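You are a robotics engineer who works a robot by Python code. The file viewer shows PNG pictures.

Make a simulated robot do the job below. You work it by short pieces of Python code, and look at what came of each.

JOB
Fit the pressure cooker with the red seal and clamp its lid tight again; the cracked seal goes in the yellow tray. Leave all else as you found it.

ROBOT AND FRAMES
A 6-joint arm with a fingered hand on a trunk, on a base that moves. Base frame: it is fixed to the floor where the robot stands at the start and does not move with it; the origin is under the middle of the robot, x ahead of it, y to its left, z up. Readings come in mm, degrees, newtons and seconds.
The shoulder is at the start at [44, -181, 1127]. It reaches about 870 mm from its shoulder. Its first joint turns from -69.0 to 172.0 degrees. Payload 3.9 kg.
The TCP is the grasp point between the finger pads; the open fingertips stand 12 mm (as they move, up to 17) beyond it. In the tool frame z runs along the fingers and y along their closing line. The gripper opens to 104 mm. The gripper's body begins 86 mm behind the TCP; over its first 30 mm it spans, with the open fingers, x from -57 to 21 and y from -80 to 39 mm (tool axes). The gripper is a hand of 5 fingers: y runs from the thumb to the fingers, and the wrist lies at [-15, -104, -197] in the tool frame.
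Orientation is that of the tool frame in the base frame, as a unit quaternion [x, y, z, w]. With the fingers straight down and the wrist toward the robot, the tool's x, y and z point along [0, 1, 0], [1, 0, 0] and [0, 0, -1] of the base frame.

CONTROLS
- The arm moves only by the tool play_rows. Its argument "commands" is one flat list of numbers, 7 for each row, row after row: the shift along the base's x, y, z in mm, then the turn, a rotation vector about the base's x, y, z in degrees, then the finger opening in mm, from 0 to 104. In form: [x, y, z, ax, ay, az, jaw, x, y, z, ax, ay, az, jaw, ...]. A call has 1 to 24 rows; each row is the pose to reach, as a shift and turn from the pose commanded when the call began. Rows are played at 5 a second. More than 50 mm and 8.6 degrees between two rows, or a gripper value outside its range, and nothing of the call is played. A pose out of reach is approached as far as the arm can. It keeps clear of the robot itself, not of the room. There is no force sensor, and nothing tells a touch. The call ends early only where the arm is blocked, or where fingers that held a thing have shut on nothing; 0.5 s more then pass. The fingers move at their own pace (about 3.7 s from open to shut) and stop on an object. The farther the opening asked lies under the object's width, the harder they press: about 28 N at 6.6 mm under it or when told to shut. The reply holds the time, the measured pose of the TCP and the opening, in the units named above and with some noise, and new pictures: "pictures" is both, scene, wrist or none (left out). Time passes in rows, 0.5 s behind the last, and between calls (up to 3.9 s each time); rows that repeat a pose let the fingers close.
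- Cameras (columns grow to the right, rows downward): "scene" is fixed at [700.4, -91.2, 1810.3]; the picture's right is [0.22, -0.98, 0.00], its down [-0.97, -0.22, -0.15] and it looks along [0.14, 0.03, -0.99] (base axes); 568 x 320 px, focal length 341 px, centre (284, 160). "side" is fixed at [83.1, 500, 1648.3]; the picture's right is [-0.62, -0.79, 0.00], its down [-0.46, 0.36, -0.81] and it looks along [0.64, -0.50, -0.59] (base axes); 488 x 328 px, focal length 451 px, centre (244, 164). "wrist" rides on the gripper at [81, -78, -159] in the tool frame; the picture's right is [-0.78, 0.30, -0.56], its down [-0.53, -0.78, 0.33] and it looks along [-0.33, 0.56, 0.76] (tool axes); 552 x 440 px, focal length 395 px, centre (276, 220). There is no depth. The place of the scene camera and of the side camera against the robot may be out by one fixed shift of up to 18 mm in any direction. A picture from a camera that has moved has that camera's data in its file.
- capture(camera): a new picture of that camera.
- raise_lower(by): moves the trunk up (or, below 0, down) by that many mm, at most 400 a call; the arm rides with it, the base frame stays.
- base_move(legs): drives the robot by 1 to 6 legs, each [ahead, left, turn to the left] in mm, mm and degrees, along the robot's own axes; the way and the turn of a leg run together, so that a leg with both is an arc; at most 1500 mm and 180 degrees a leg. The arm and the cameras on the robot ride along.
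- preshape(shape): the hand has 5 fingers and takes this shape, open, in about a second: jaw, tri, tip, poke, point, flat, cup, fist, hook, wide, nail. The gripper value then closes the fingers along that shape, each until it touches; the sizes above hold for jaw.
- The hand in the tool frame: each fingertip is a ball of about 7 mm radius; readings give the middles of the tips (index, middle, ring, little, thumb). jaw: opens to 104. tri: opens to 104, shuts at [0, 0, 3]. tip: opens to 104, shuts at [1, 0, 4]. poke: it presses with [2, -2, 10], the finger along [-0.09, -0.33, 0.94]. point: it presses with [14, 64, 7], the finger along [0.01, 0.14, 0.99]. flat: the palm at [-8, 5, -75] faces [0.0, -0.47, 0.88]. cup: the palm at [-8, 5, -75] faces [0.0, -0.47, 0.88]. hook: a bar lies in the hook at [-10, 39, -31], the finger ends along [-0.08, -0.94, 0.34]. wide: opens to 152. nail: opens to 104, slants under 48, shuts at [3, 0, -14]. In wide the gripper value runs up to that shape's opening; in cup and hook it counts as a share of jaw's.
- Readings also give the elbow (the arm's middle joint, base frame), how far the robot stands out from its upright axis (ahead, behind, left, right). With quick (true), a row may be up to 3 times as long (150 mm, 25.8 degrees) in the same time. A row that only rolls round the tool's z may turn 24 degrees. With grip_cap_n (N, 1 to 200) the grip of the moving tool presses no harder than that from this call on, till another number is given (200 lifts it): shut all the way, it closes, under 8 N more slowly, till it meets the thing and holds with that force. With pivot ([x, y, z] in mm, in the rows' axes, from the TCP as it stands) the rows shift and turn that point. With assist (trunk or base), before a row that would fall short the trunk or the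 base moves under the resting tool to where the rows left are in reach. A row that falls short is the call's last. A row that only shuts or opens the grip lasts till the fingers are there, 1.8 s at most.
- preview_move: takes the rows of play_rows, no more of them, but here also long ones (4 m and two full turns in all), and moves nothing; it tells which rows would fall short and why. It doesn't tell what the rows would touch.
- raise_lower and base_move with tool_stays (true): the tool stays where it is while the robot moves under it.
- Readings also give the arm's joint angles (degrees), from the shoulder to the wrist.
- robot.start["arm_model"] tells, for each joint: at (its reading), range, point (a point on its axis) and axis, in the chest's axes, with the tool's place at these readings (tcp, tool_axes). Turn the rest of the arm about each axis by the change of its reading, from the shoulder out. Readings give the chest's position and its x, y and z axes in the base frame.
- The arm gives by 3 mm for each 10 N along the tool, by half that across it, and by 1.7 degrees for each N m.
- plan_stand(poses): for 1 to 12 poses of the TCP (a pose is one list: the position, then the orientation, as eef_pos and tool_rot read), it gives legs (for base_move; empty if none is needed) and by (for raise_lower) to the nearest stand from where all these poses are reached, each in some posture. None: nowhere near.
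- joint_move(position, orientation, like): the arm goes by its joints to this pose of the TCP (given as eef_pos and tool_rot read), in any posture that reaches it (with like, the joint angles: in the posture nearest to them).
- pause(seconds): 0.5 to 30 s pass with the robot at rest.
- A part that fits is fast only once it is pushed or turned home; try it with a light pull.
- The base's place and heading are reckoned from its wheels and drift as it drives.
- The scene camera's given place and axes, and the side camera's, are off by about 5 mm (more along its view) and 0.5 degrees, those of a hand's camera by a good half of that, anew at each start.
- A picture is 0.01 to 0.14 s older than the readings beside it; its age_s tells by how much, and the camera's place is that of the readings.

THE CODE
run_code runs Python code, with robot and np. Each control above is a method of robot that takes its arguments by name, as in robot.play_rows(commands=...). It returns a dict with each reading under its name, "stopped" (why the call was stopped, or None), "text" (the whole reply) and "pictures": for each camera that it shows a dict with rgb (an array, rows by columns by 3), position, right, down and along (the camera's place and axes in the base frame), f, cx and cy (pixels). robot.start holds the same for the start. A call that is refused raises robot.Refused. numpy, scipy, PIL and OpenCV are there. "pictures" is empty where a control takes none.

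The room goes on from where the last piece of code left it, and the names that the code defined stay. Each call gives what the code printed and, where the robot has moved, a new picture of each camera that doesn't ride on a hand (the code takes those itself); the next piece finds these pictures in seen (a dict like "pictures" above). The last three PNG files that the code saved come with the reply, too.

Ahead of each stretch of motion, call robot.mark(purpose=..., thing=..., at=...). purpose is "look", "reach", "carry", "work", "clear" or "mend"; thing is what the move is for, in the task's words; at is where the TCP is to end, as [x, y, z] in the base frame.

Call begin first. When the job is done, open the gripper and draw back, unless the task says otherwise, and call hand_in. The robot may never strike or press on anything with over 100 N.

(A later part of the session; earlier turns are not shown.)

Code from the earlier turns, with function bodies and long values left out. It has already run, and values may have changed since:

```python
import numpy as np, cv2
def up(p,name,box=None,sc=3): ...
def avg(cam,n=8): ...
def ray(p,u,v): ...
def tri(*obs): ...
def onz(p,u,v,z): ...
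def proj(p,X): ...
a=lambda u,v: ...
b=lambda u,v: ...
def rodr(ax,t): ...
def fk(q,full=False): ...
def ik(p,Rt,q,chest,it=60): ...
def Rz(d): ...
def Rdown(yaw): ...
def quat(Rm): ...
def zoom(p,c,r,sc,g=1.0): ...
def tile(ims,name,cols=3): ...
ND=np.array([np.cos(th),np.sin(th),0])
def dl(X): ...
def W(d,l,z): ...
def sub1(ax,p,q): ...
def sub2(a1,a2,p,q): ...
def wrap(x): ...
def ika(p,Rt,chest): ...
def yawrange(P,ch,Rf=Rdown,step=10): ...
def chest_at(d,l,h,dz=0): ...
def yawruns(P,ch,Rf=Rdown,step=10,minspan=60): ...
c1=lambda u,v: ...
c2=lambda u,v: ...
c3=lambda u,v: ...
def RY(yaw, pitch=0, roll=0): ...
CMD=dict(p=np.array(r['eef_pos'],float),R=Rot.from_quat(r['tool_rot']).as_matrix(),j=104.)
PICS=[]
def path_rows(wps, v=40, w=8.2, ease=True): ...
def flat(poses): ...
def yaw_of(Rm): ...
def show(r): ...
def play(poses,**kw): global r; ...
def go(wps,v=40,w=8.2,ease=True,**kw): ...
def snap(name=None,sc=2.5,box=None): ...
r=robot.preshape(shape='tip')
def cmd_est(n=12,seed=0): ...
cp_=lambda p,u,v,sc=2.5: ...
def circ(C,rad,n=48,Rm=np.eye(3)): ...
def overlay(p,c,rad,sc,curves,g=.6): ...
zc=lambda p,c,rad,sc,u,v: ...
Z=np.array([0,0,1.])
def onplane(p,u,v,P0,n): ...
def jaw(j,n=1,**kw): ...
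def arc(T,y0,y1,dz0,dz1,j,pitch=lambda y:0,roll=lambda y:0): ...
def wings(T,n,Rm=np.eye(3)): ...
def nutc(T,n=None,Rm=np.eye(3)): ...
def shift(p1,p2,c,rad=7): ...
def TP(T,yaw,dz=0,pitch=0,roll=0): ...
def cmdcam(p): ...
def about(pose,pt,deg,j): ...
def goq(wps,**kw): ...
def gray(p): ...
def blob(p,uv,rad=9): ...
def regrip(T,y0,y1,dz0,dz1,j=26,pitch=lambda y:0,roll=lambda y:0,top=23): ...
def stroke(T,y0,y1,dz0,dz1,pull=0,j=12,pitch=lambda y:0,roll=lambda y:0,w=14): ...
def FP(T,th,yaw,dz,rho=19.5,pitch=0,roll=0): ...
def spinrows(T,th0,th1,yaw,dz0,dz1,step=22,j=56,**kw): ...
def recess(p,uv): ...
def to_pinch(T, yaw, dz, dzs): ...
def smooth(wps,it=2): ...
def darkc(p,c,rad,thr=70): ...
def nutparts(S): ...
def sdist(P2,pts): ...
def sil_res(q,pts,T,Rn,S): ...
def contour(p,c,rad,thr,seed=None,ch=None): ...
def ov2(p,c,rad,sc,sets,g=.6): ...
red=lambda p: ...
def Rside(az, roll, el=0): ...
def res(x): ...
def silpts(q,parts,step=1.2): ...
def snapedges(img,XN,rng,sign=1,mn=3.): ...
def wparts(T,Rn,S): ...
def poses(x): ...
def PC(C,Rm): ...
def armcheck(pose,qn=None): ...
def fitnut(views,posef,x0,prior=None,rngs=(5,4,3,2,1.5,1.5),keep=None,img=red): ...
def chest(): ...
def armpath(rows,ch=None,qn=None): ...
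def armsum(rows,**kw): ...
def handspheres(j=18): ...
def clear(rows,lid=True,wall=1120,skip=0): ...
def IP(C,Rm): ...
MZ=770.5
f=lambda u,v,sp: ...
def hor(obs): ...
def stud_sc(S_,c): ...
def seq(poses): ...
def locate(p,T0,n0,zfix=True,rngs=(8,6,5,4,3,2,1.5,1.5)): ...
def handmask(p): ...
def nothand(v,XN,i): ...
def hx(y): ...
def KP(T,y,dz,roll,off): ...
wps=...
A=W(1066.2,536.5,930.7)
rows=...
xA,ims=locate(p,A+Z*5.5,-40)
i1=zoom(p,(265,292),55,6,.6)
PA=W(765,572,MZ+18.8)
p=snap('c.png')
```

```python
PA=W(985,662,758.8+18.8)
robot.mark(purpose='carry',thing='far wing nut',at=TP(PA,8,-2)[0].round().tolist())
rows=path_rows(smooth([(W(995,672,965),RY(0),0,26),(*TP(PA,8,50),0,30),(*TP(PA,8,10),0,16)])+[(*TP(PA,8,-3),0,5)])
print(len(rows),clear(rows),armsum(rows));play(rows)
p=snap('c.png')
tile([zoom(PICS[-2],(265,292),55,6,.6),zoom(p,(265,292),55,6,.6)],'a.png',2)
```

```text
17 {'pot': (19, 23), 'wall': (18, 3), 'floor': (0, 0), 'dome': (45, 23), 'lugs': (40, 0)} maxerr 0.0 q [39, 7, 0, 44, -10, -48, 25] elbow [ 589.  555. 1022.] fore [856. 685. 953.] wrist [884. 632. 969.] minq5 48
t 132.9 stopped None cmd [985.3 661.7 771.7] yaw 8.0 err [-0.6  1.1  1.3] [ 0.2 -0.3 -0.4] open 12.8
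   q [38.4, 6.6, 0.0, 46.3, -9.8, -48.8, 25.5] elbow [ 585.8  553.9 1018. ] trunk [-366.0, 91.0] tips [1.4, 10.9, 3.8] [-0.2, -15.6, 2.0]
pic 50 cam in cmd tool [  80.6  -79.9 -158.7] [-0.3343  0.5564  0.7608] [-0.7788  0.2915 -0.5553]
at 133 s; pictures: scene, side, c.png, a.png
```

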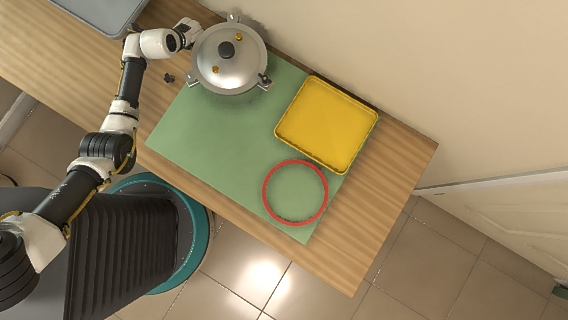

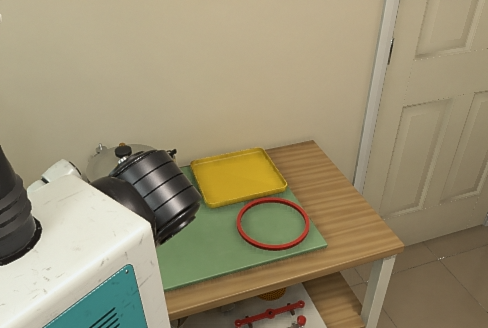

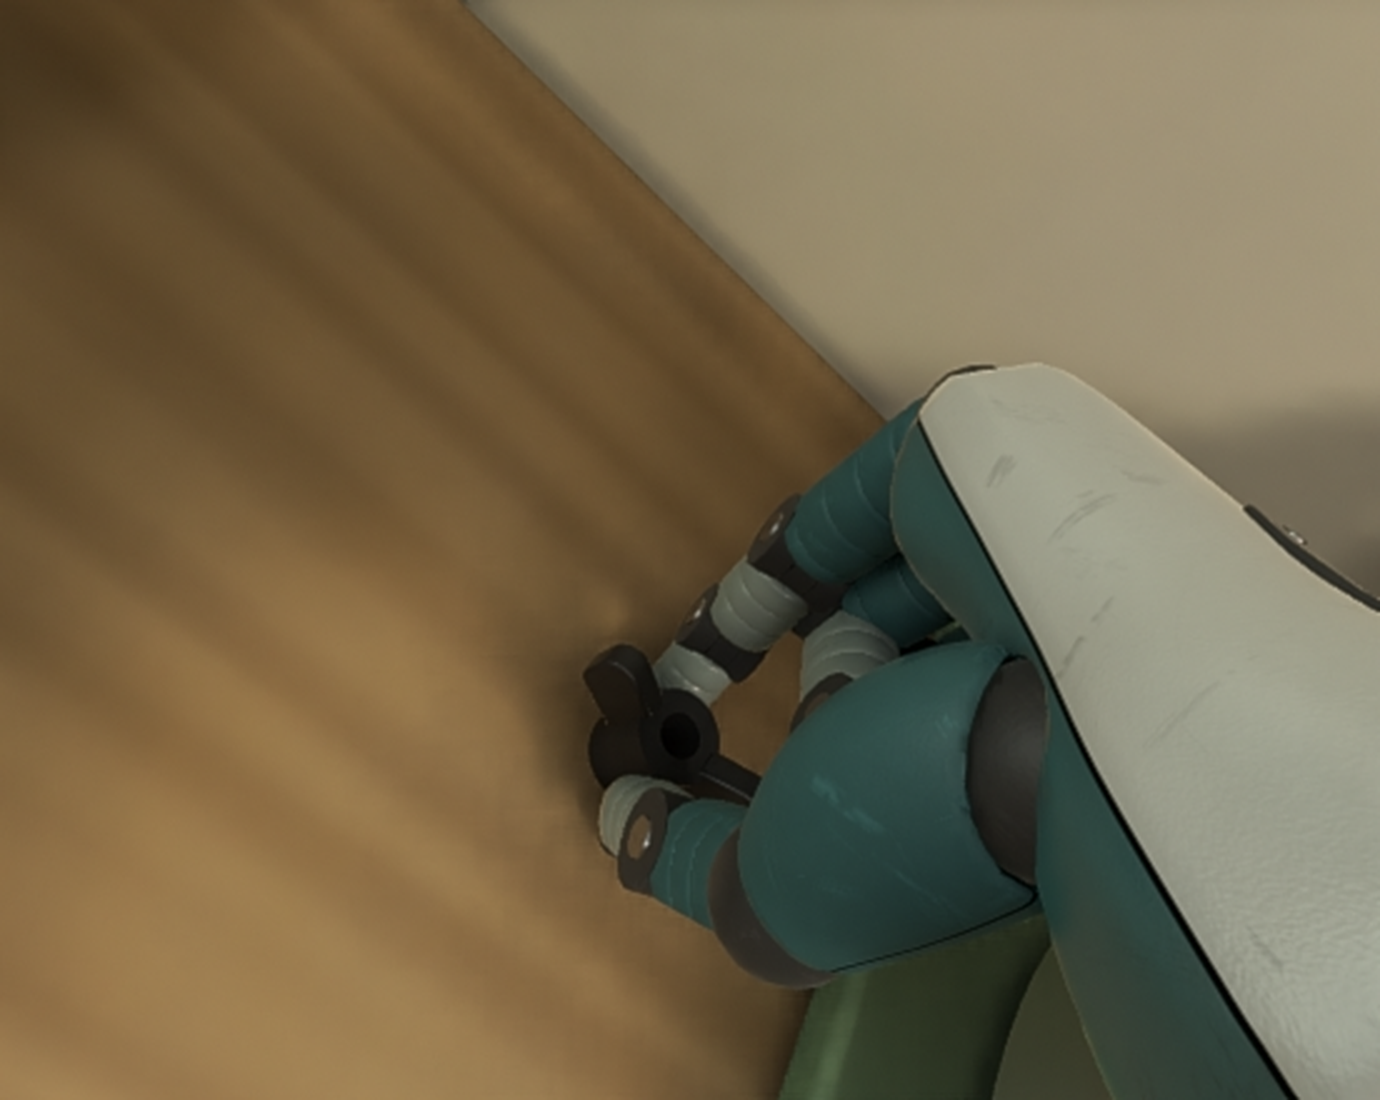

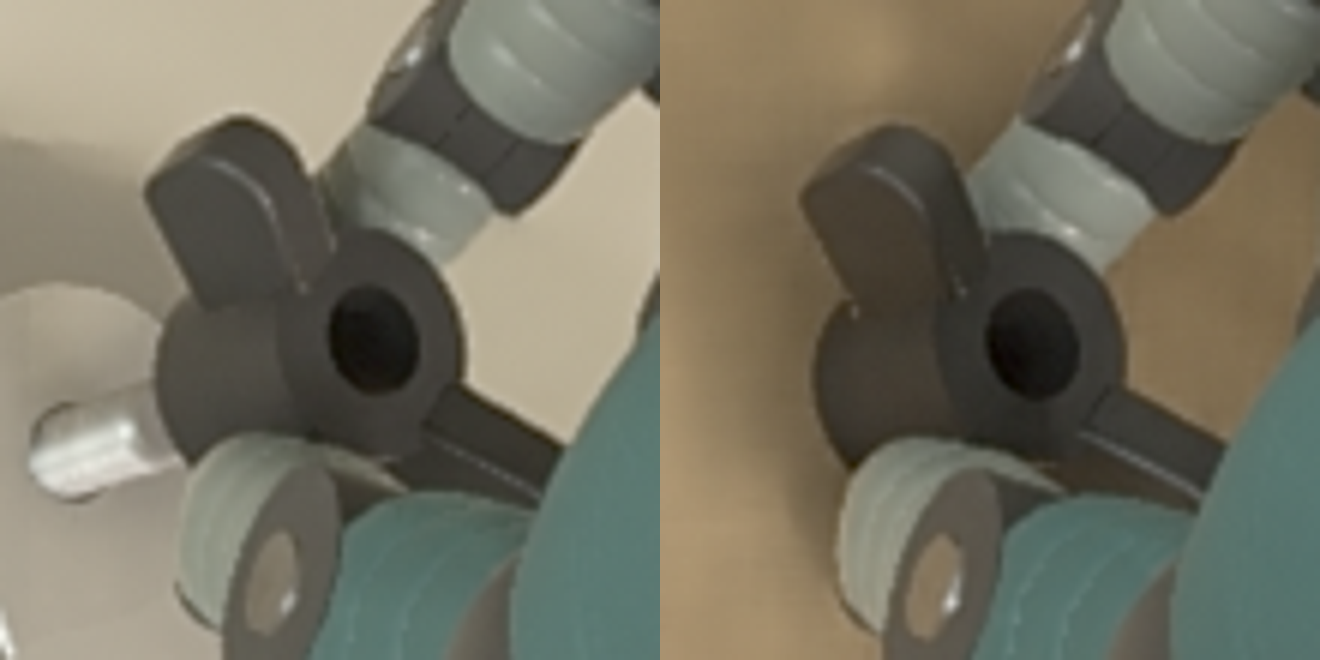

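```python
robot.mark(purpose='clear',thing='far wing nut',at=TP(PA,8,30)[0].round().tolist())
play([(CMD['p'],CMD['R'],28)]+path_rows([(*TP(PA,8,32),28,14)]),grip_cap_n=200)
p=snap();xPA,ims=locate(p,PA,-5)
C=W(961,359.5,929.5)
robot.mark(purpose='reach',thing='right wing nut',at=TP(C,48,6,0,-14)[0].round().tolist())
rows=path_rows(smooth([(W(980,662,960),RY(10),25,45),(W(965,600,1020),RY(20,0,-3),25,48),(W(960,400,1015),RY(44,0,-12),25,48),(*TP(C,47,50,0,-14),25,30),(*TP(C,47,28,0,-14),25,16)]))
print(len(rows),clear(rows),armsum(rows));play(rows)
p=snap('c.png');xC,im2=locate(p,C,-1);tile(ims+im2,'a.png',2)
```

```text
t 135.0 stopped None cmd [985.3 661.7 806.7] yaw 8.0 err [0.5 0.6 0.9] [ 0.2 -0.1 -0.4] open 28.7
   q [37.7, 6.9, 0.0, 54.5, -8.5, -56.2, 23.8] elbow [ 586.   548.7 1017.4] trunk [-366.0, 91.0] tips [0.3, 21.4, 4.2] [0.1, -21.8, 2.9]
pic 51 cam in cmd tool [  81.5  -79.1 -159.7] [-0.3346  0.556   0.7609] [-0.7789  0.2913 -0.5554]
fit [984.6, 663.7, 777.6, -8.6] n [158] med 0.1
   by reported camera [983.2 664.5 777.6]
15 {'pot': (26, 16), 'wall': (94, 2), 'floor': (57, 0), 'dome': (38, 0), 'lugs': (33, 0)} maxerr 0.0 q [1, 71, 0, 91, 69, -51, -18] elbow [ 562.  219. 1157.] fore [ 832.  358. 1147.] wrist [ 865.  306. 1150.] minq5 50
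t 138.5 stopped None cmd [960.9 360.  954.6] yaw 47.0 err [ 0.6  0.3 -1.1] [ 0.2 -0.1 -0. ] open 26.5
   q [-0.3, 72.4, 0.0, 92.7, 68.5, -50.0, -16.4] elbow [ 561.5  214.1 1161.5] trunk [-366.0, 91.0] tips [-0.4, 18.8, 4.3] [0.0, -20.3, 3.2]
pic 52 cam in cmd tool [  80.4  -78.7 -158.9] [-0.3307  0.5573  0.7616] [-0.7789  0.2943 -0.5537]
fit [956.5, 361.1, 931.6, -1.7] n [185] med 0.1
   by reported camera [955.  361.1 931.6]
at 139 s; pictures: scene, side, c.png, a.png
```

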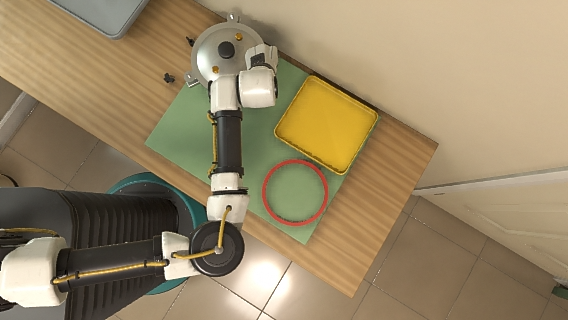

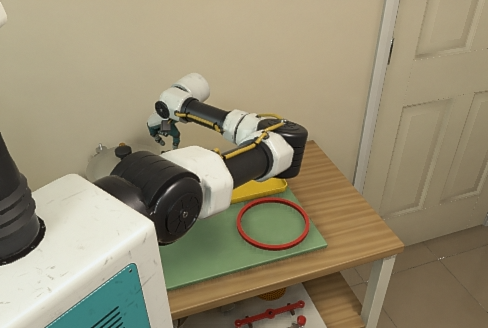

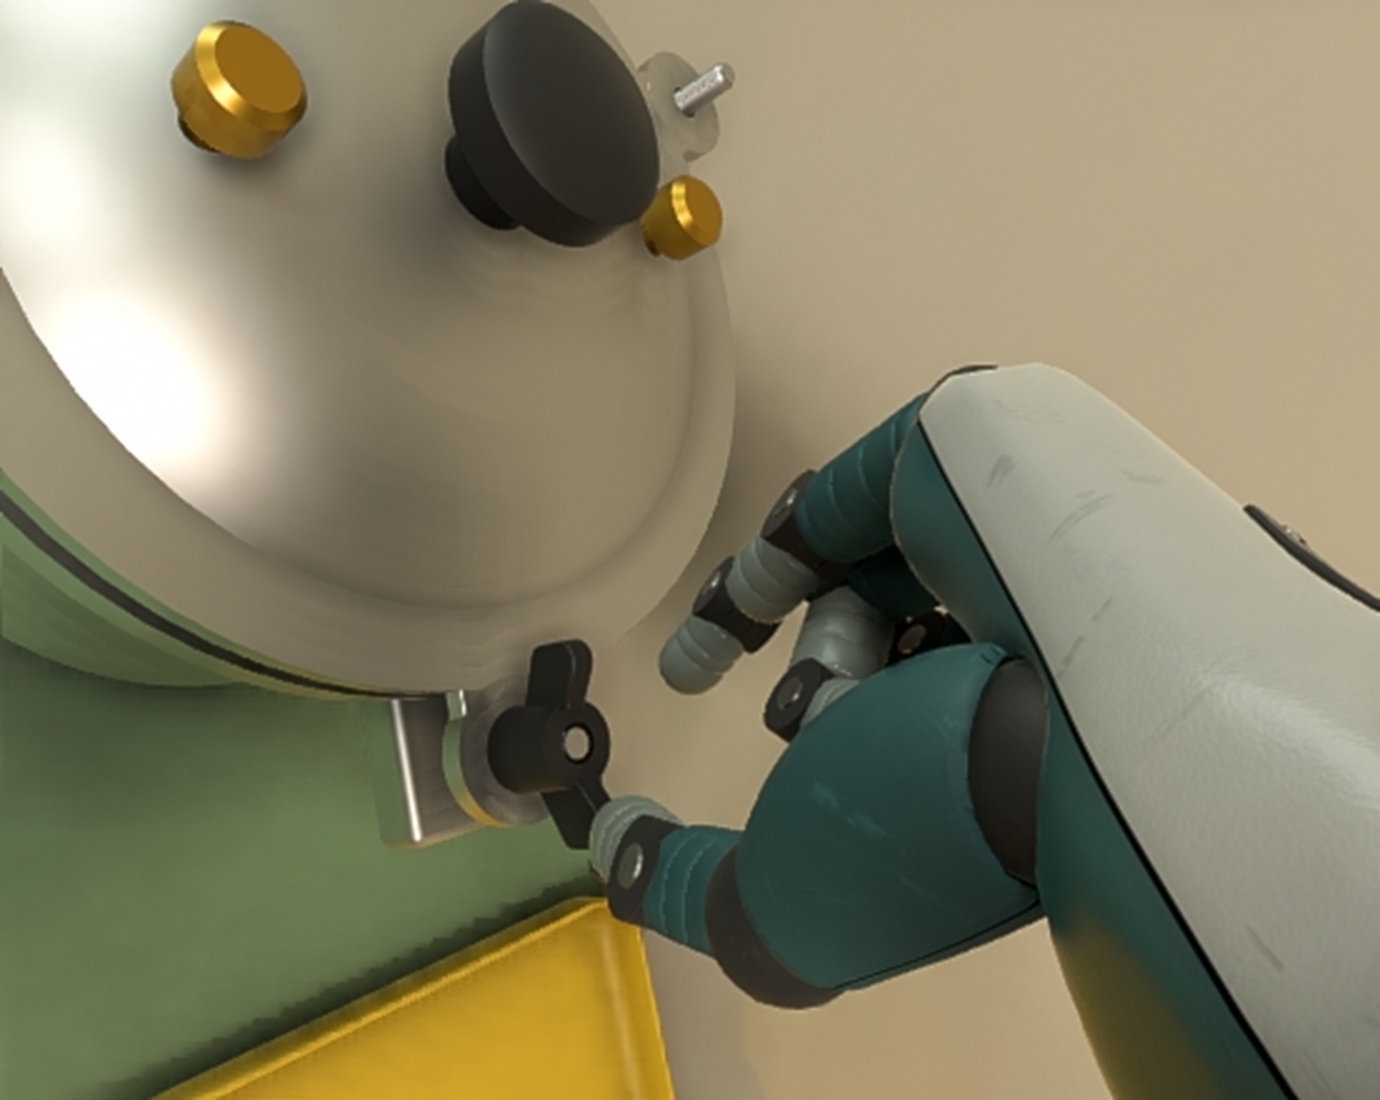

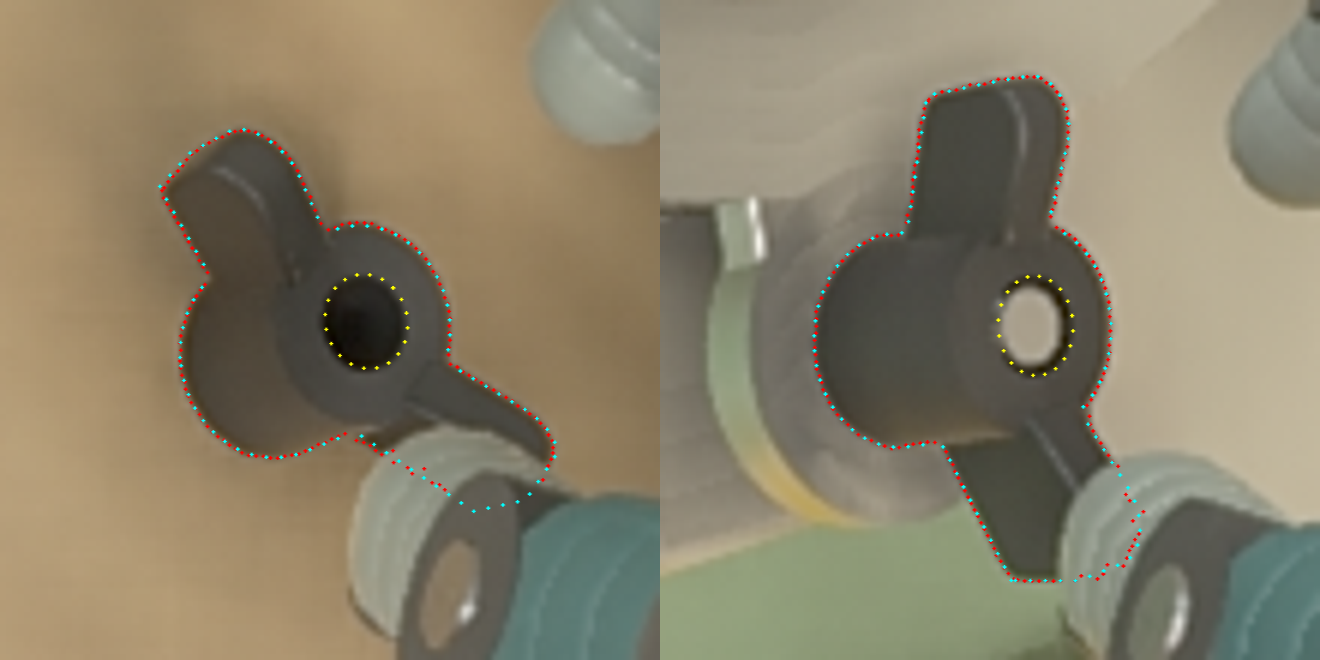

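```python
C=W(958.3,360.7,930.3)
robot.mark(purpose='work',thing='right wing nut',at=TP(C,100,6)[0].round().tolist())
rows=path_rows([(*KP(C,47,8,-14,-.8),25,10),(*KP(C,55,5,-14,-.8),25),(*KP(C,63,5,-14,-.8),25),(*KP(C,70,5,-15,-3),25),(*KP(C,77,5,-16,-4.6),25),(*KP(C,84,5,-18,-4.2),25),(*KP(C,92,5,-22,-4.2),25),(*KP(C,100,5,-27,-4),25)],w=5)
print(len(rows),clear(rows),armsum(rows));play(rows)
p=snap('c.png');xC,ims=locate(p,C,45,rngs=(12,10,8,6,5,4,3,2,1.5));tile(ims,'a.png',1)
```

```text
15 {'pot': (11, 0), 'wall': (117, 15), 'floor': (148, 0), 'dome': (20, 0), 'lugs': (10, 0)} maxerr 0.0 q [18, 64, 0, 69, 98, -72, -100] elbow [ 588.  250. 1132.] fore [ 889.  292. 1152.] wrist [ 904.  245. 1115.] minq5 51
t 142.0 stopped None cmd [961.1 361.5 932.2] yaw 100.0 err [ 0.6 -1.1  0.6] [ 0.4 -0.3 -0.1] open 23.4
   q [15.3, 65.7, 0.0, 71.3, 100.4, -70.2, -99.7] elbow [ 585.3  245.1 1137.7] trunk [-366.0, 91.0] tips [-0.4, 18.8, 4.3] [-1.2, -19.9, 3.2]
pic 53 cam in cmd tool [  82.7  -78.7 -158. ] [-0.3407  0.558   0.7567] [-0.7755  0.2884 -0.5617]
fit [963.1, 362.5, 930.3, 57.1] n [158] med 0.11
   by reported camera [961.4 360.8 930.3]
at 142 s; pictures: scene, side, c.png, a.png
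```

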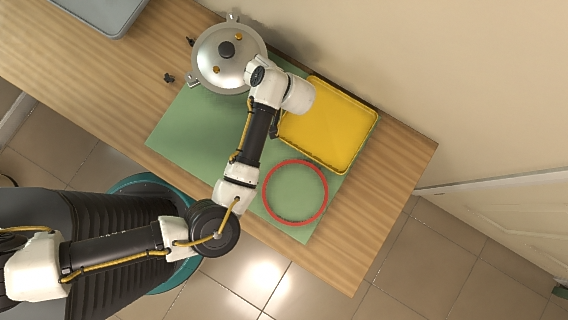

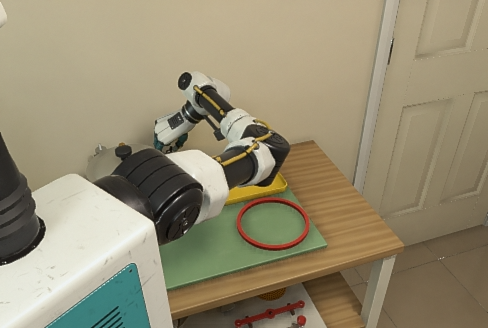

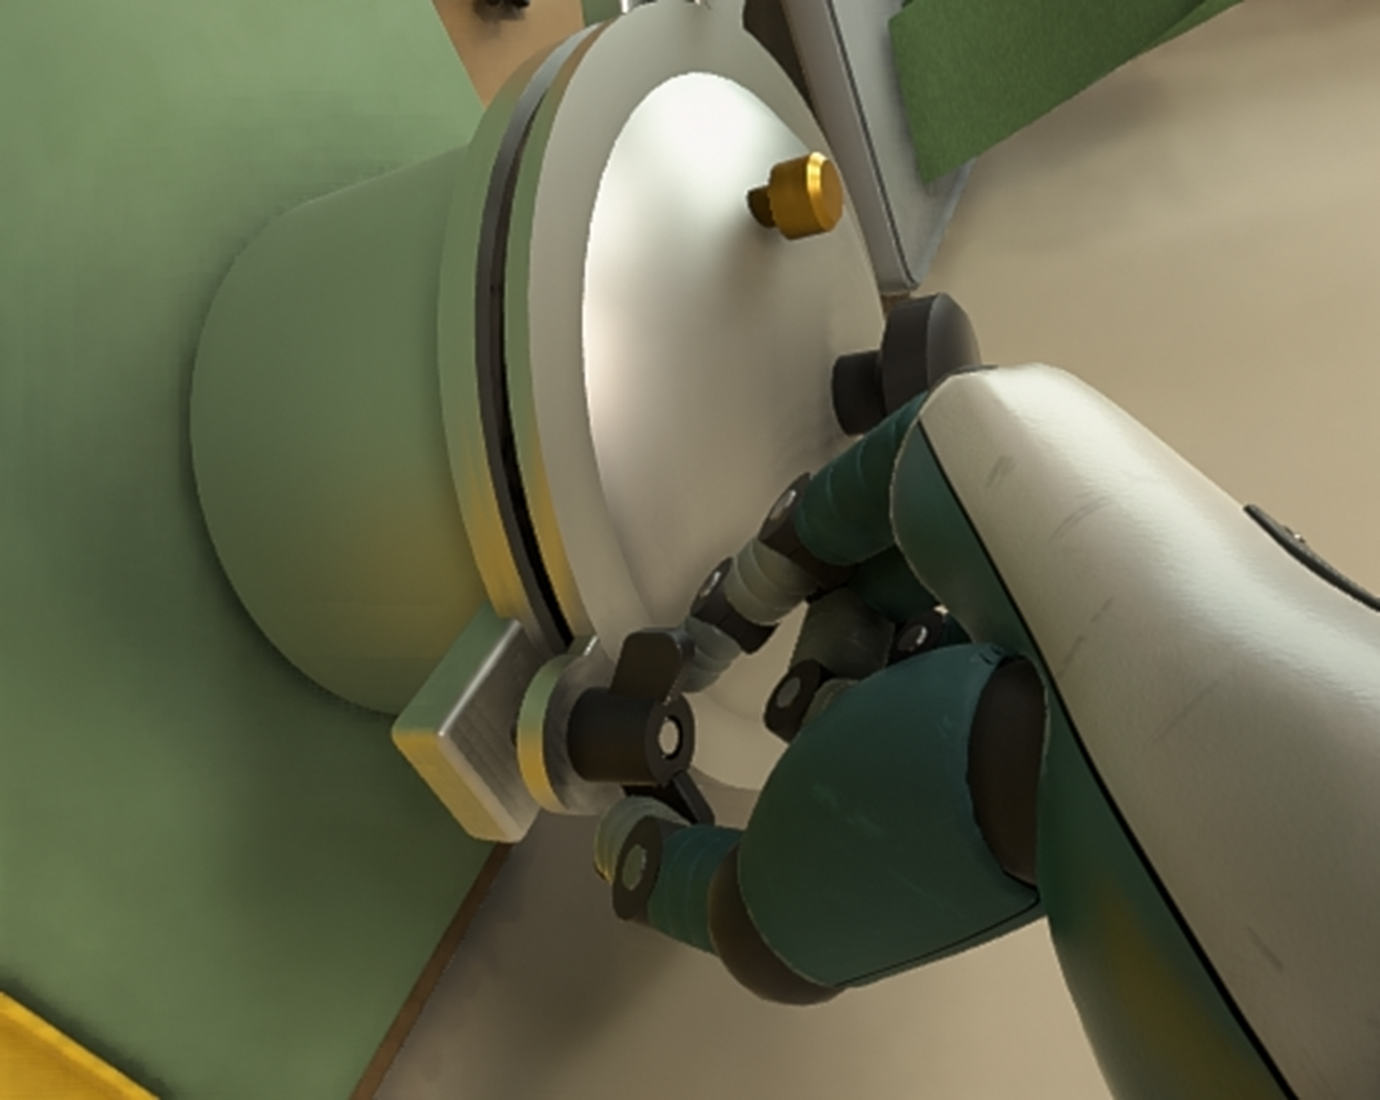

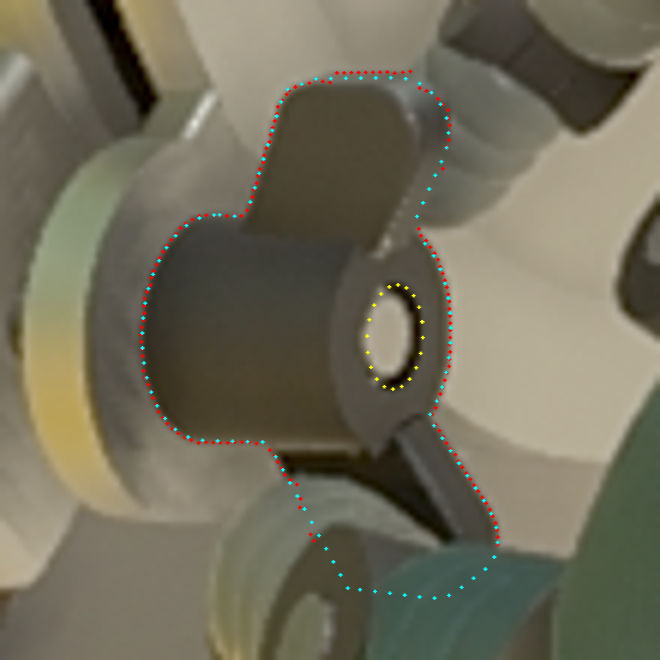

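```python
C=W(959.5,361,930.8)
rows=path_rows([(*TP(C,85,5,0,-18),32),(*TP(C,72,5,0,-10),56),(*FP(C,62,58,0,21,0,-3),56)],w=8)
sp=spinrows(C,62,422,58,0,0,step=30,rho=20.5,roll=-3)
o=armpath(rows+sp);print(np.abs(np.diff([v[0] for v in o[len(rows):]],axis=0)).max(0).round(1),armsum(rows+sp),clear(rows+sp))
play(rows)
p=snap('c.png');xC,ims=locate(p,C,57);tile(ims,'a.png',1)
```

```text
[7.2 4.8 0.  4.  6.2 5.5 2.7] maxerr 0.0 q [15, 65, 0, 75, 85, -67, -45] elbow [ 583.  245. 1133.] fore [ 880.  311. 1155.] wrist [ 899.  258. 1131.] minq5 51 {'pot': (11, 0), 'wall': (101, 17), 'floor': (149, 0), 'dome': (8, 0), 'lugs': (11, 0)}
t 144.1 stopped None cmd [951.  349.7 933.6] yaw 58.0 err [ 0.3 -0.5 -0.3] [ 0.3 -0.2 -0.4] open 54.4
   q [12.6, 66.6, 0.0, 76.8, 87.0, -65.2, -43.4] elbow [ 580.   239.6 1141.1] trunk [-366.0, 91.0] tips [-0.4, 34.9, 3.9] [-0.1, -36.2, 3.1]
pic 54 cam in cmd tool [  81.2  -79.7 -158.5] [-0.3374  0.5583  0.7579] [-0.7791  0.2862 -0.5578]
fit [961.3, 362.4, 930.8, 56.2] n [169] med 0.26
   by reported camera [960.1 361.1 930.8]
at 144 s; pictures: scene, side, c.png, a.png
```

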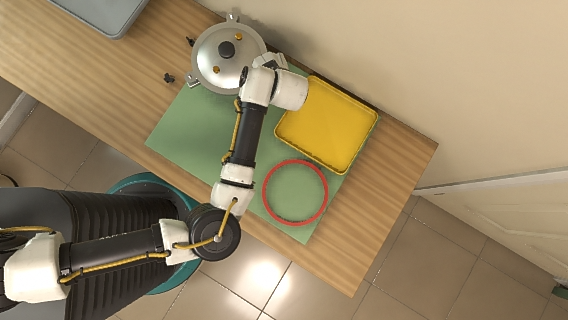

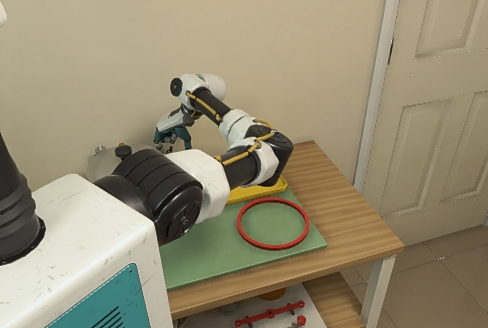

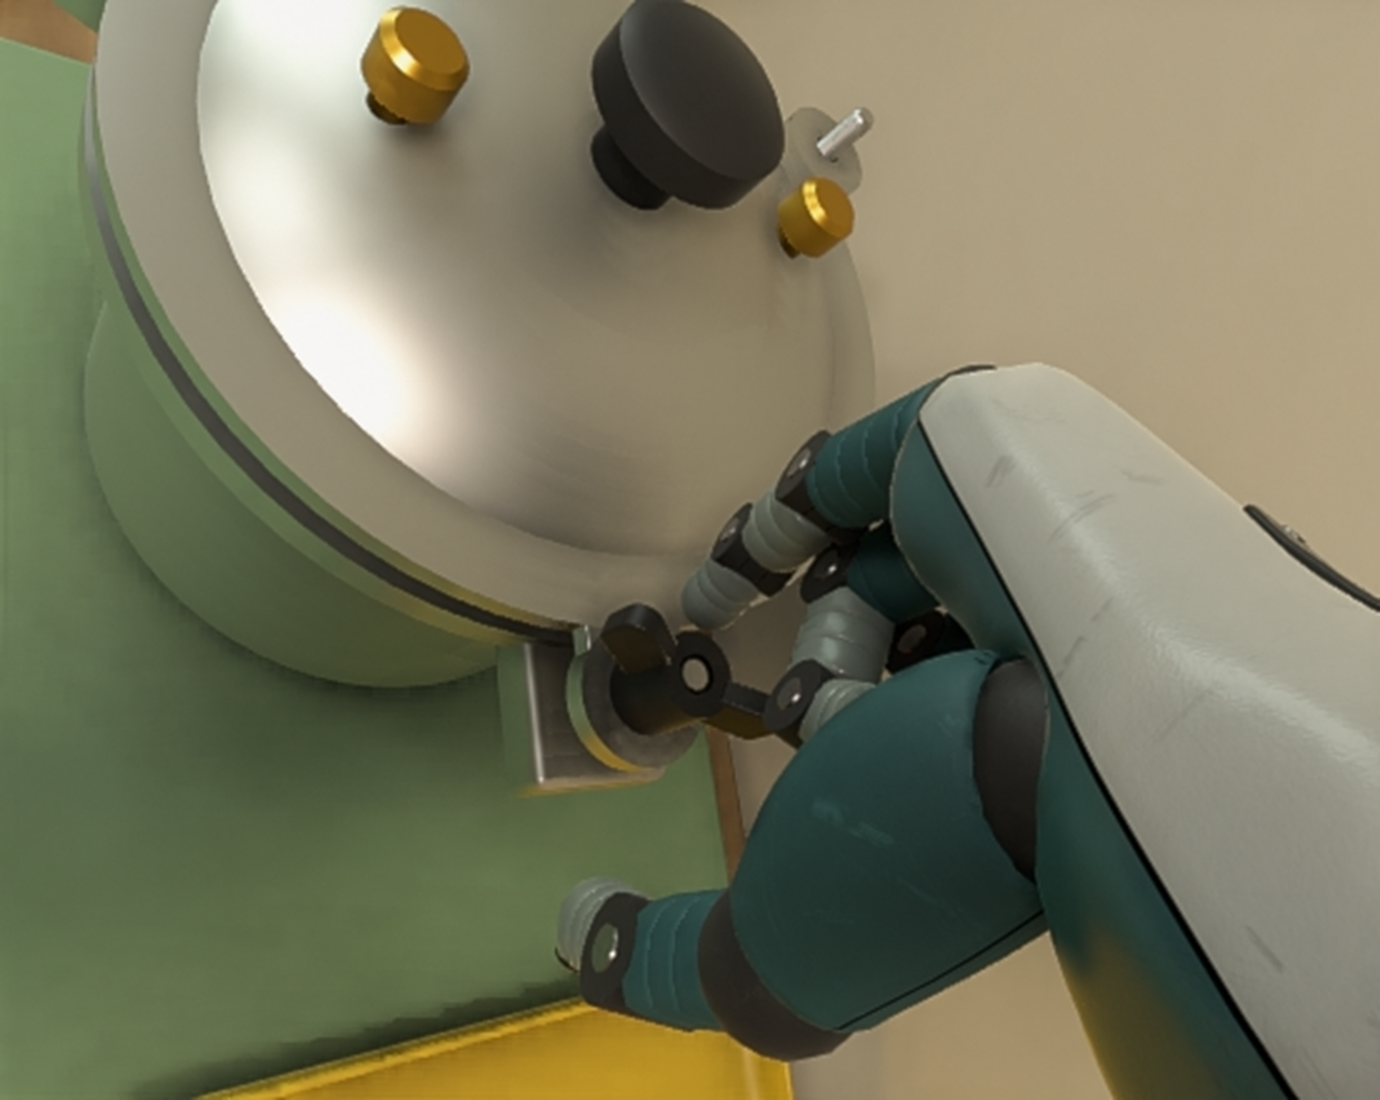

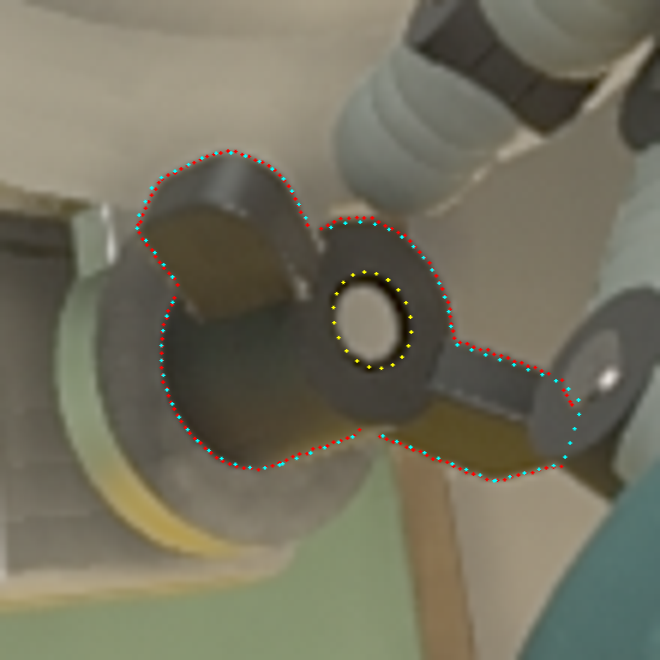

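```python
C=W(960.7,361.7,930.8)
robot.mark(purpose='work',thing='right wing nut',at=TP(C,58,3.5)[0].round().tolist())
rows=spinrows(C,62,1500,58,0,5.2,step=30,rho=20.5,roll=-3)+spinrows(C,1500,1928,58,5.2,5.2,step=29,rho=20.5,roll=-2)+to_pinch(C,58,3.5,5.2)
print(len(rows),clear(rows),armsum(rows));play(rows)
p=snap('c.png');xC,ims=locate(p,C+Z*5.5,45);tile(ims,'a.png',1)
```

```text
68 {'pot': (9, 0), 'wall': (98, 17), 'floor': (147, 0), 'dome': (18, 0), 'lugs': (9, 0)} maxerr 0.0 q [25, 59, 0, 68, 79, -75, -47] elbow [ 603.  277. 1116.] fore [ 902.  318. 1156.] wrist [ 919.  265. 1129.] minq5 51
t 159.3 stopped None cmd [961.7 361.4 931.4] yaw 58.0 err [-0.8 -0.4  1.6] [ 0.3  0.  -0.5] open 26.6
   q [22.4, 60.2, 0.0, 70.4, 81.1, -73.5, -44.8] elbow [ 596.2  273.9 1122.2] trunk [-366.0, 91.0] tips [-0.3, 22.2, 4.0] [0.0, -23.0, 3.6]
pic 55 cam in cmd tool [  81.1  -80.2 -158.7] [-0.3336  0.5567  0.7608] [-0.7809  0.2891 -0.5538]
fit [961.0, 361.1, 936.3, 51.3] n [169] med 0.12
   by reported camera [958.4 359.4 936.3]
at 159 s; pictures: scene, side, c.png, a.png
```

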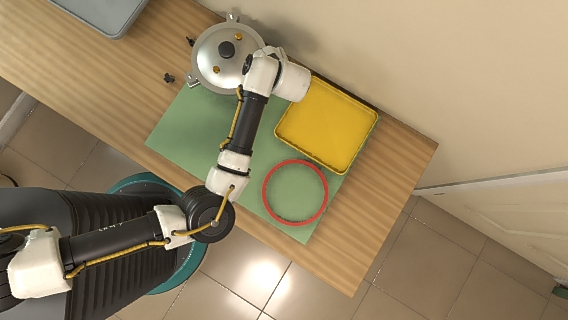

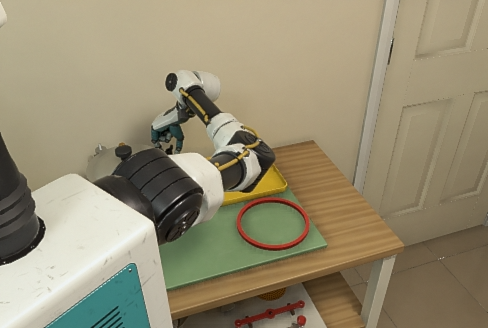

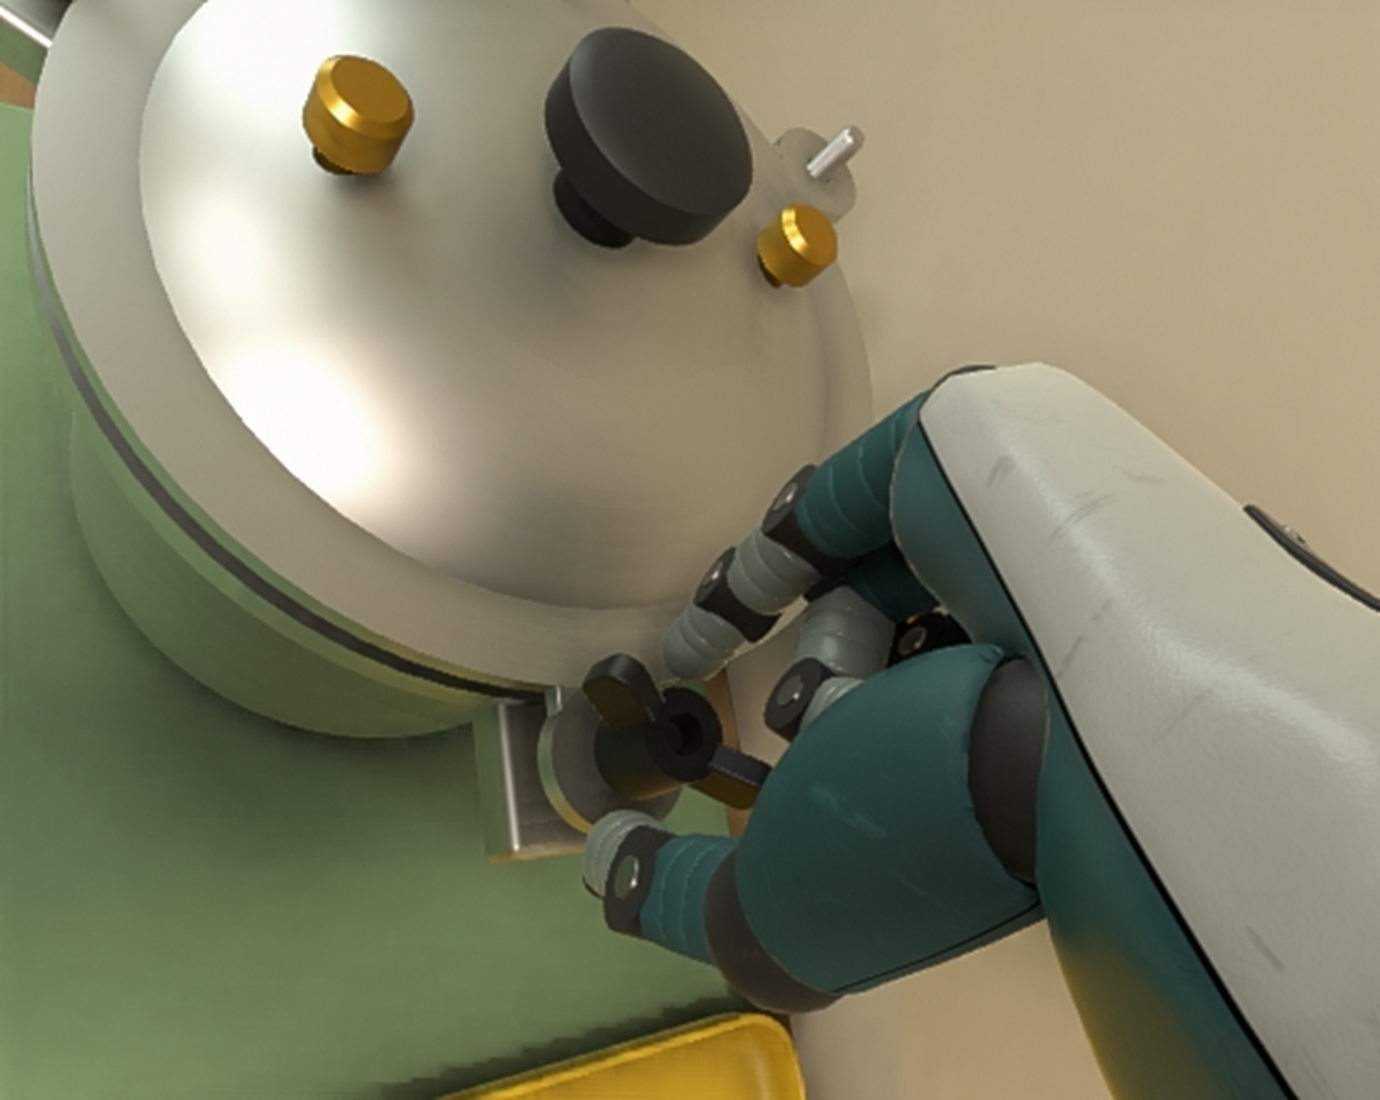

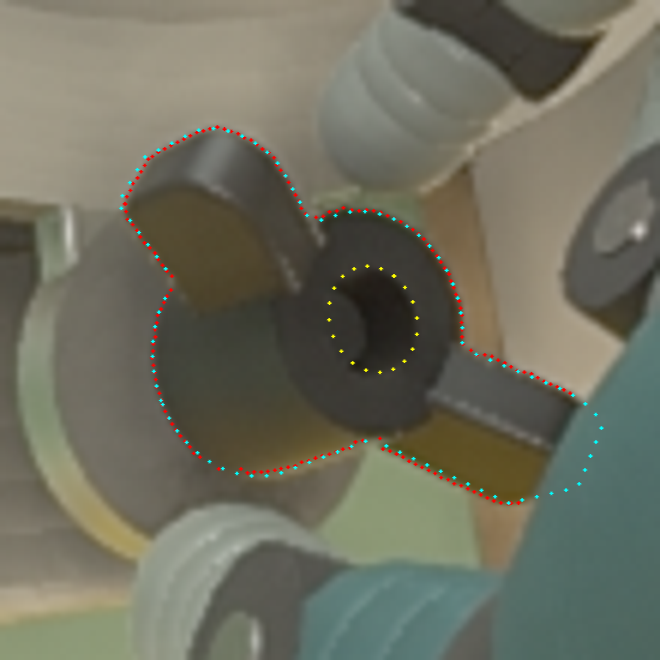

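```python
C=W(961,361.2,930.8)
robot.mark(purpose='reach',thing='right wing nut',at=TP(C,58,3.5)[0].round().tolist())
play([(*TP(C,58,3.2),0)]*3,grip_cap_n=12)
p=snap();i1=zoom(p,(265,292),55,6,.6)
PCn=W(858,332,MZ+18.8+.5)
robot.mark(purpose='carry',thing='right wing nut',at=TP(PCn,55,-2)[0].round().tolist())
go([(*TP(C,64,8),0,4),(*TP(C,66,20),0,8),(*TP(C,66,34),0,14)],w=5)
p=snap('c.png');print(r['fingertips'])
tile([i1,zoom(p,(265,292),55,6,.6)],'a.png',2)
rows=path_rows(smooth([(W(858,325,962),RY(60),0,26),(*TP(PCn,50,50),0,30),(*TP(PCn,50,10),0,16)])+[(*TP(PCn,50,-3.3),0,5)])
o=armpath(rows);print(len(rows),clear(rows),armsum(rows),np.abs(np.diff([v[0] for v in o],axis=0)).max(0).round(1),robot.preview_move(commands=flat(rows))['text'][:200])
```

```text
t 161.3 stopped None cmd [961.4 361.3 931.1] yaw 58.0 err [ 1.1  0.3 -0.6] [ 0.4 -0.2 -0.4] open 12.6
   q [22.4, 60.1, 0.0, 70.2, 81.2, -73.4, -45.1] elbow [ 600.3  269.3 1118.6] trunk [-366.0, 91.0] tips [1.7, 12.4, 4.0] [-0.3, -13.6, 3.0]
pic 56 cam in cmd tool [  81.   -78.1 -157.7] [-0.3353  0.5573  0.7596] [-0.7809  0.2865 -0.5549]
t 162.7 stopped None cmd [961.4 361.4 961.9] yaw 66.0 err [ 0.1  0.4 -0.5] [ 0.1 -0.  -0.3] open 12.9
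   q [30.2, 59.5, 0.0, 66.7, 81.3, -83.1, -52.8] elbow [ 614.8  284.6 1130. ] trunk [-366.0, 91.0] tips [2.4, 12.9, 4.1] [1.1, -13.4, 3.0]
pic 57 cam in cmd tool [  81.3  -77.3 -157.9] [-0.336   0.5549  0.761 ] [-0.7783  0.2913 -0.5562]
[[2.4, 12.9, 4.1], [-7.7, -2.0, -59.0], [-25.1, -4.2, -66.2], [-37.3, -4.9, -71.3], [1.1, -13.4, 3.0]]
15 {'pot': (41, 0), 'wall': (109, 17), 'floor': (0, 0), 'dome': (47, 0), 'lugs': (38, 17)} maxerr 36.8 q [-15, 65, 0, 83, 91, -39, -41] elbow [ 519.  207. 1117.] fore [ 788.  297. 1005.] wrist [803. 242. 981.] minq5 23 [32.6 26.5  0.   8.7 43.1 25.3 31.3] would fall short: row 3, 4, 5, 6, 7, 8, 9 (row 3: the arm can't take that pose from this posture; short by 5.0 mm and 0.0 degrees; another posture of the arm reaches the last pose; with assist the rob
at 163 s; pictures: scene, side, c.png, a.png
```

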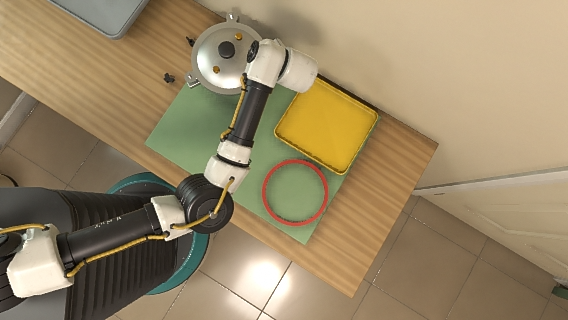

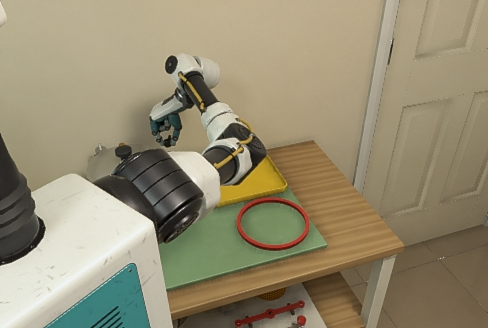

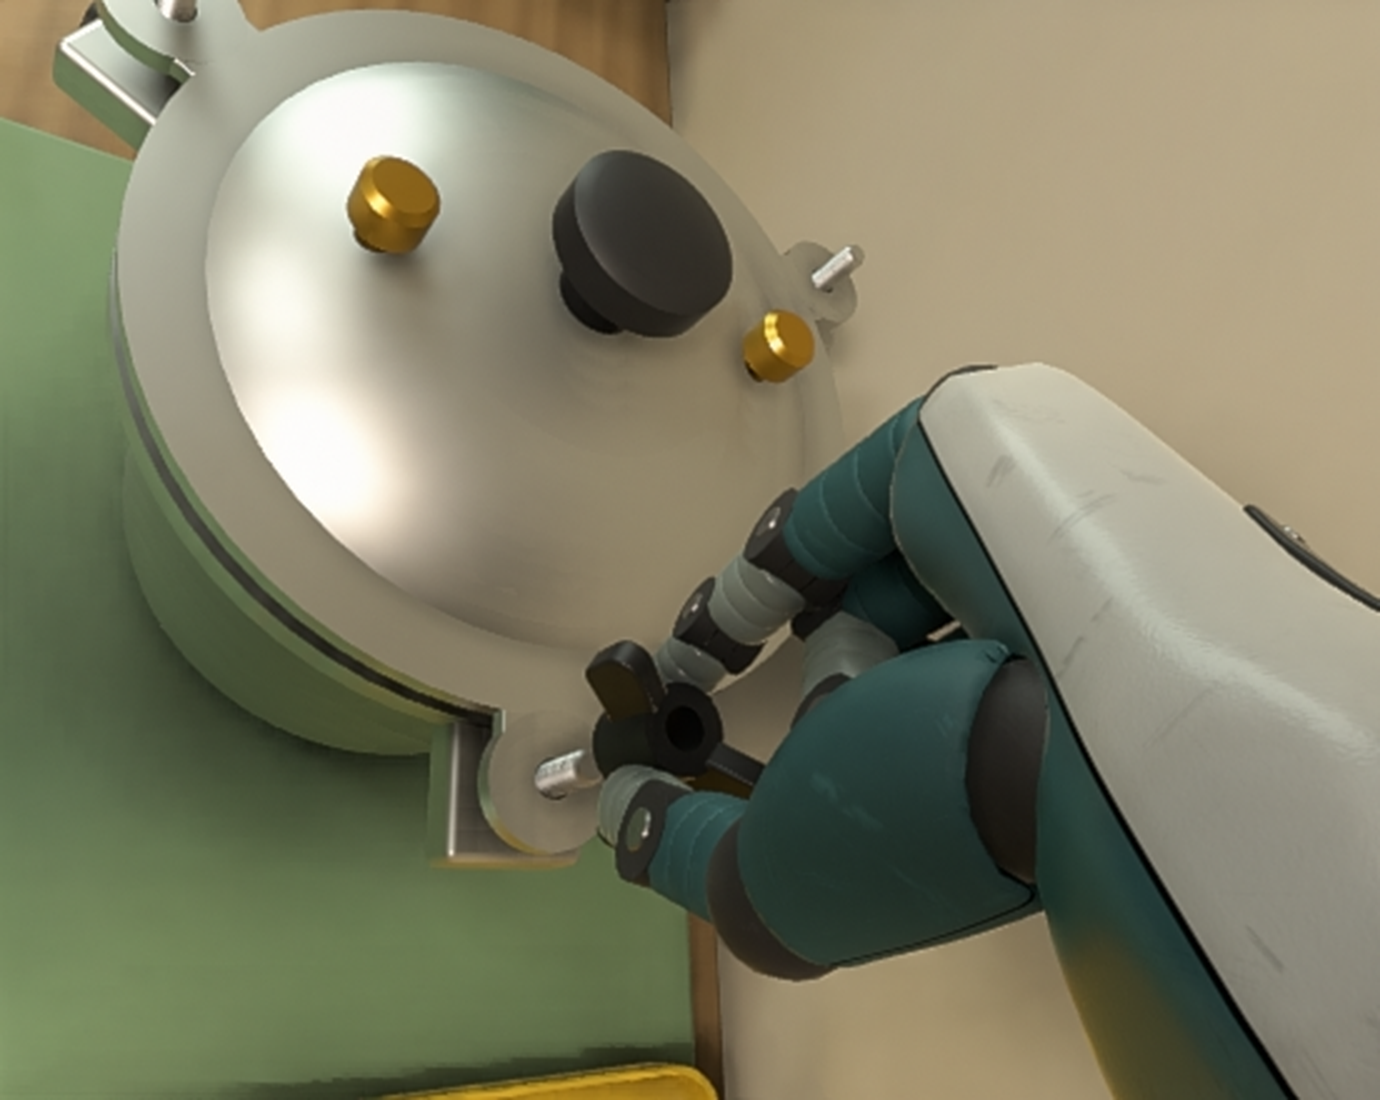

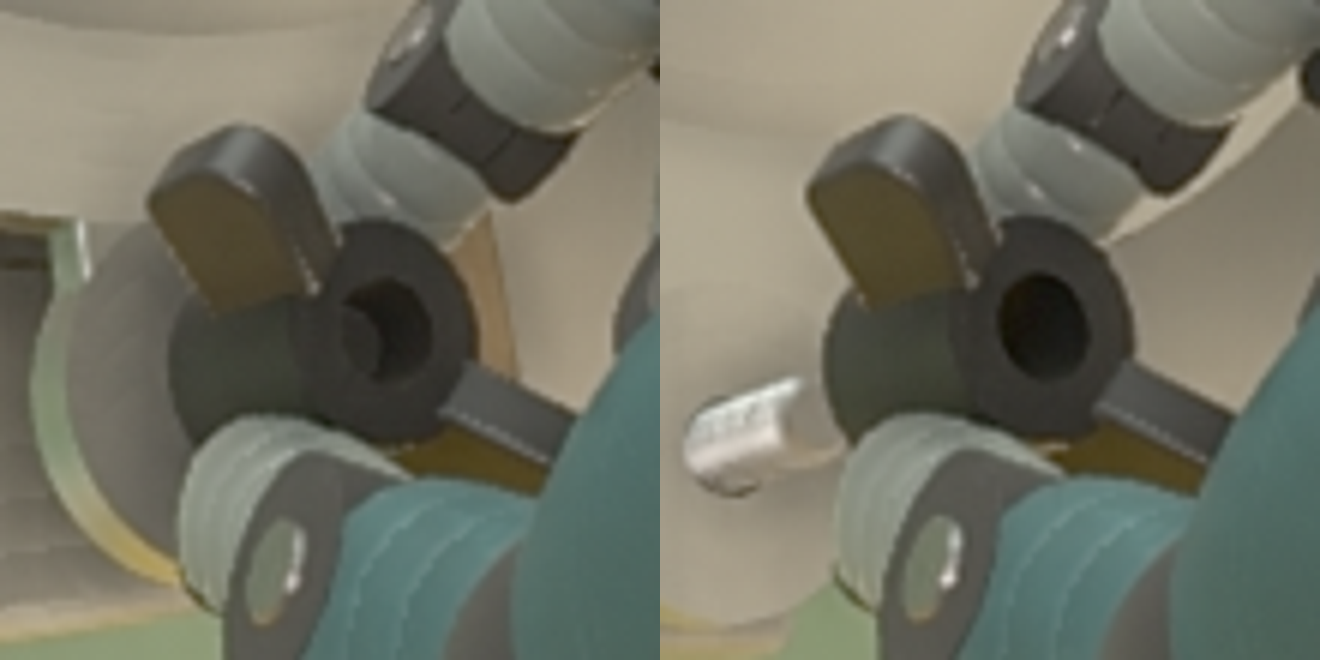

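```python
def tryrows(rows,lid=True):
    o=armpath(rows);print(len(rows),clear(rows,lid),armsum(rows),'dq',np.abs(np.diff([v[0] for v in o],axis=0)).max(0).round(),'q2max',max(v[0][1] for v in o).round(),robot.preview_move(commands=flat(rows[:24]))['text'][:60])
for via,yv,pp,yp in(((835,400,962),30,(845,345),15),((850,385,962),15,(850,345),0),((840,400,962),45,(835,360),35)):
    PCn=W(*pp,MZ+18.8+.5)
    rows=path_rows(smooth([(W(*via),RY(yv),0,26),(*TP(PCn,yp,50),0,30),(*TP(PCn,yp,10),0,16)])+[(*TP(PCn,yp,-3.3),0,5)]);tryrows(rows)
```

```text
17 {'pot': (28, 2), 'wall': (109, 17), 'floor': (0, 0), 'dome': (41, 0), 'lugs': (40, 0)} maxerr 146.7 q [-26, 59, 0, 96, 32, -33, 39] elbow [ 476.  198. 1097.] fore [706. 341. 958.] wrist [748. 303. 981.] minq5 17 dq [31. 27.  0. 13. 34. 34. 34.] q2max 101.0 would fall short: row 3, 4, 5, 6, 7, 8, 9, 10, 11, 12, 13, 1
18 {'pot': (30, 2), 'wall': (106, 17), 'floor': (0, 0), 'dome': (43, 0), 'lugs': (40, 0)} maxerr 157.5 q [-66, 108, 0, 88, -26, -23, 163] elbow [ 627.  254. 1273.] fore [ 758.  287. 1000.] wrist [ 771.  345. 1016.] minq5 23 dq [26. 21.  0. 12. 27. 27. 30.] q2max 108.0 would fall short: row 3, 4, 5, 6, 7, 8, 9, 10, 11, 12, 13, 1
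16 {'pot': (25, 2), 'wall': (109, 17), 'floor': (0, 0), 'dome': (40, 0), 'lugs': (40, 0)} maxerr 110.3 q [-27, 64, 0, 97, 57, -28, 6] elbow [ 492.  192. 1120.] fore [719. 335. 977.] wrist [758. 288. 981.] minq5 2 dq [25. 21.  0. 16. 78. 30. 74.] q2max 96.0 would fall short: row 3, 4, 5, 6, 7, 8, 9, 10, 11, 12, 13, 1
at 163 s; pictures: scene, side
```

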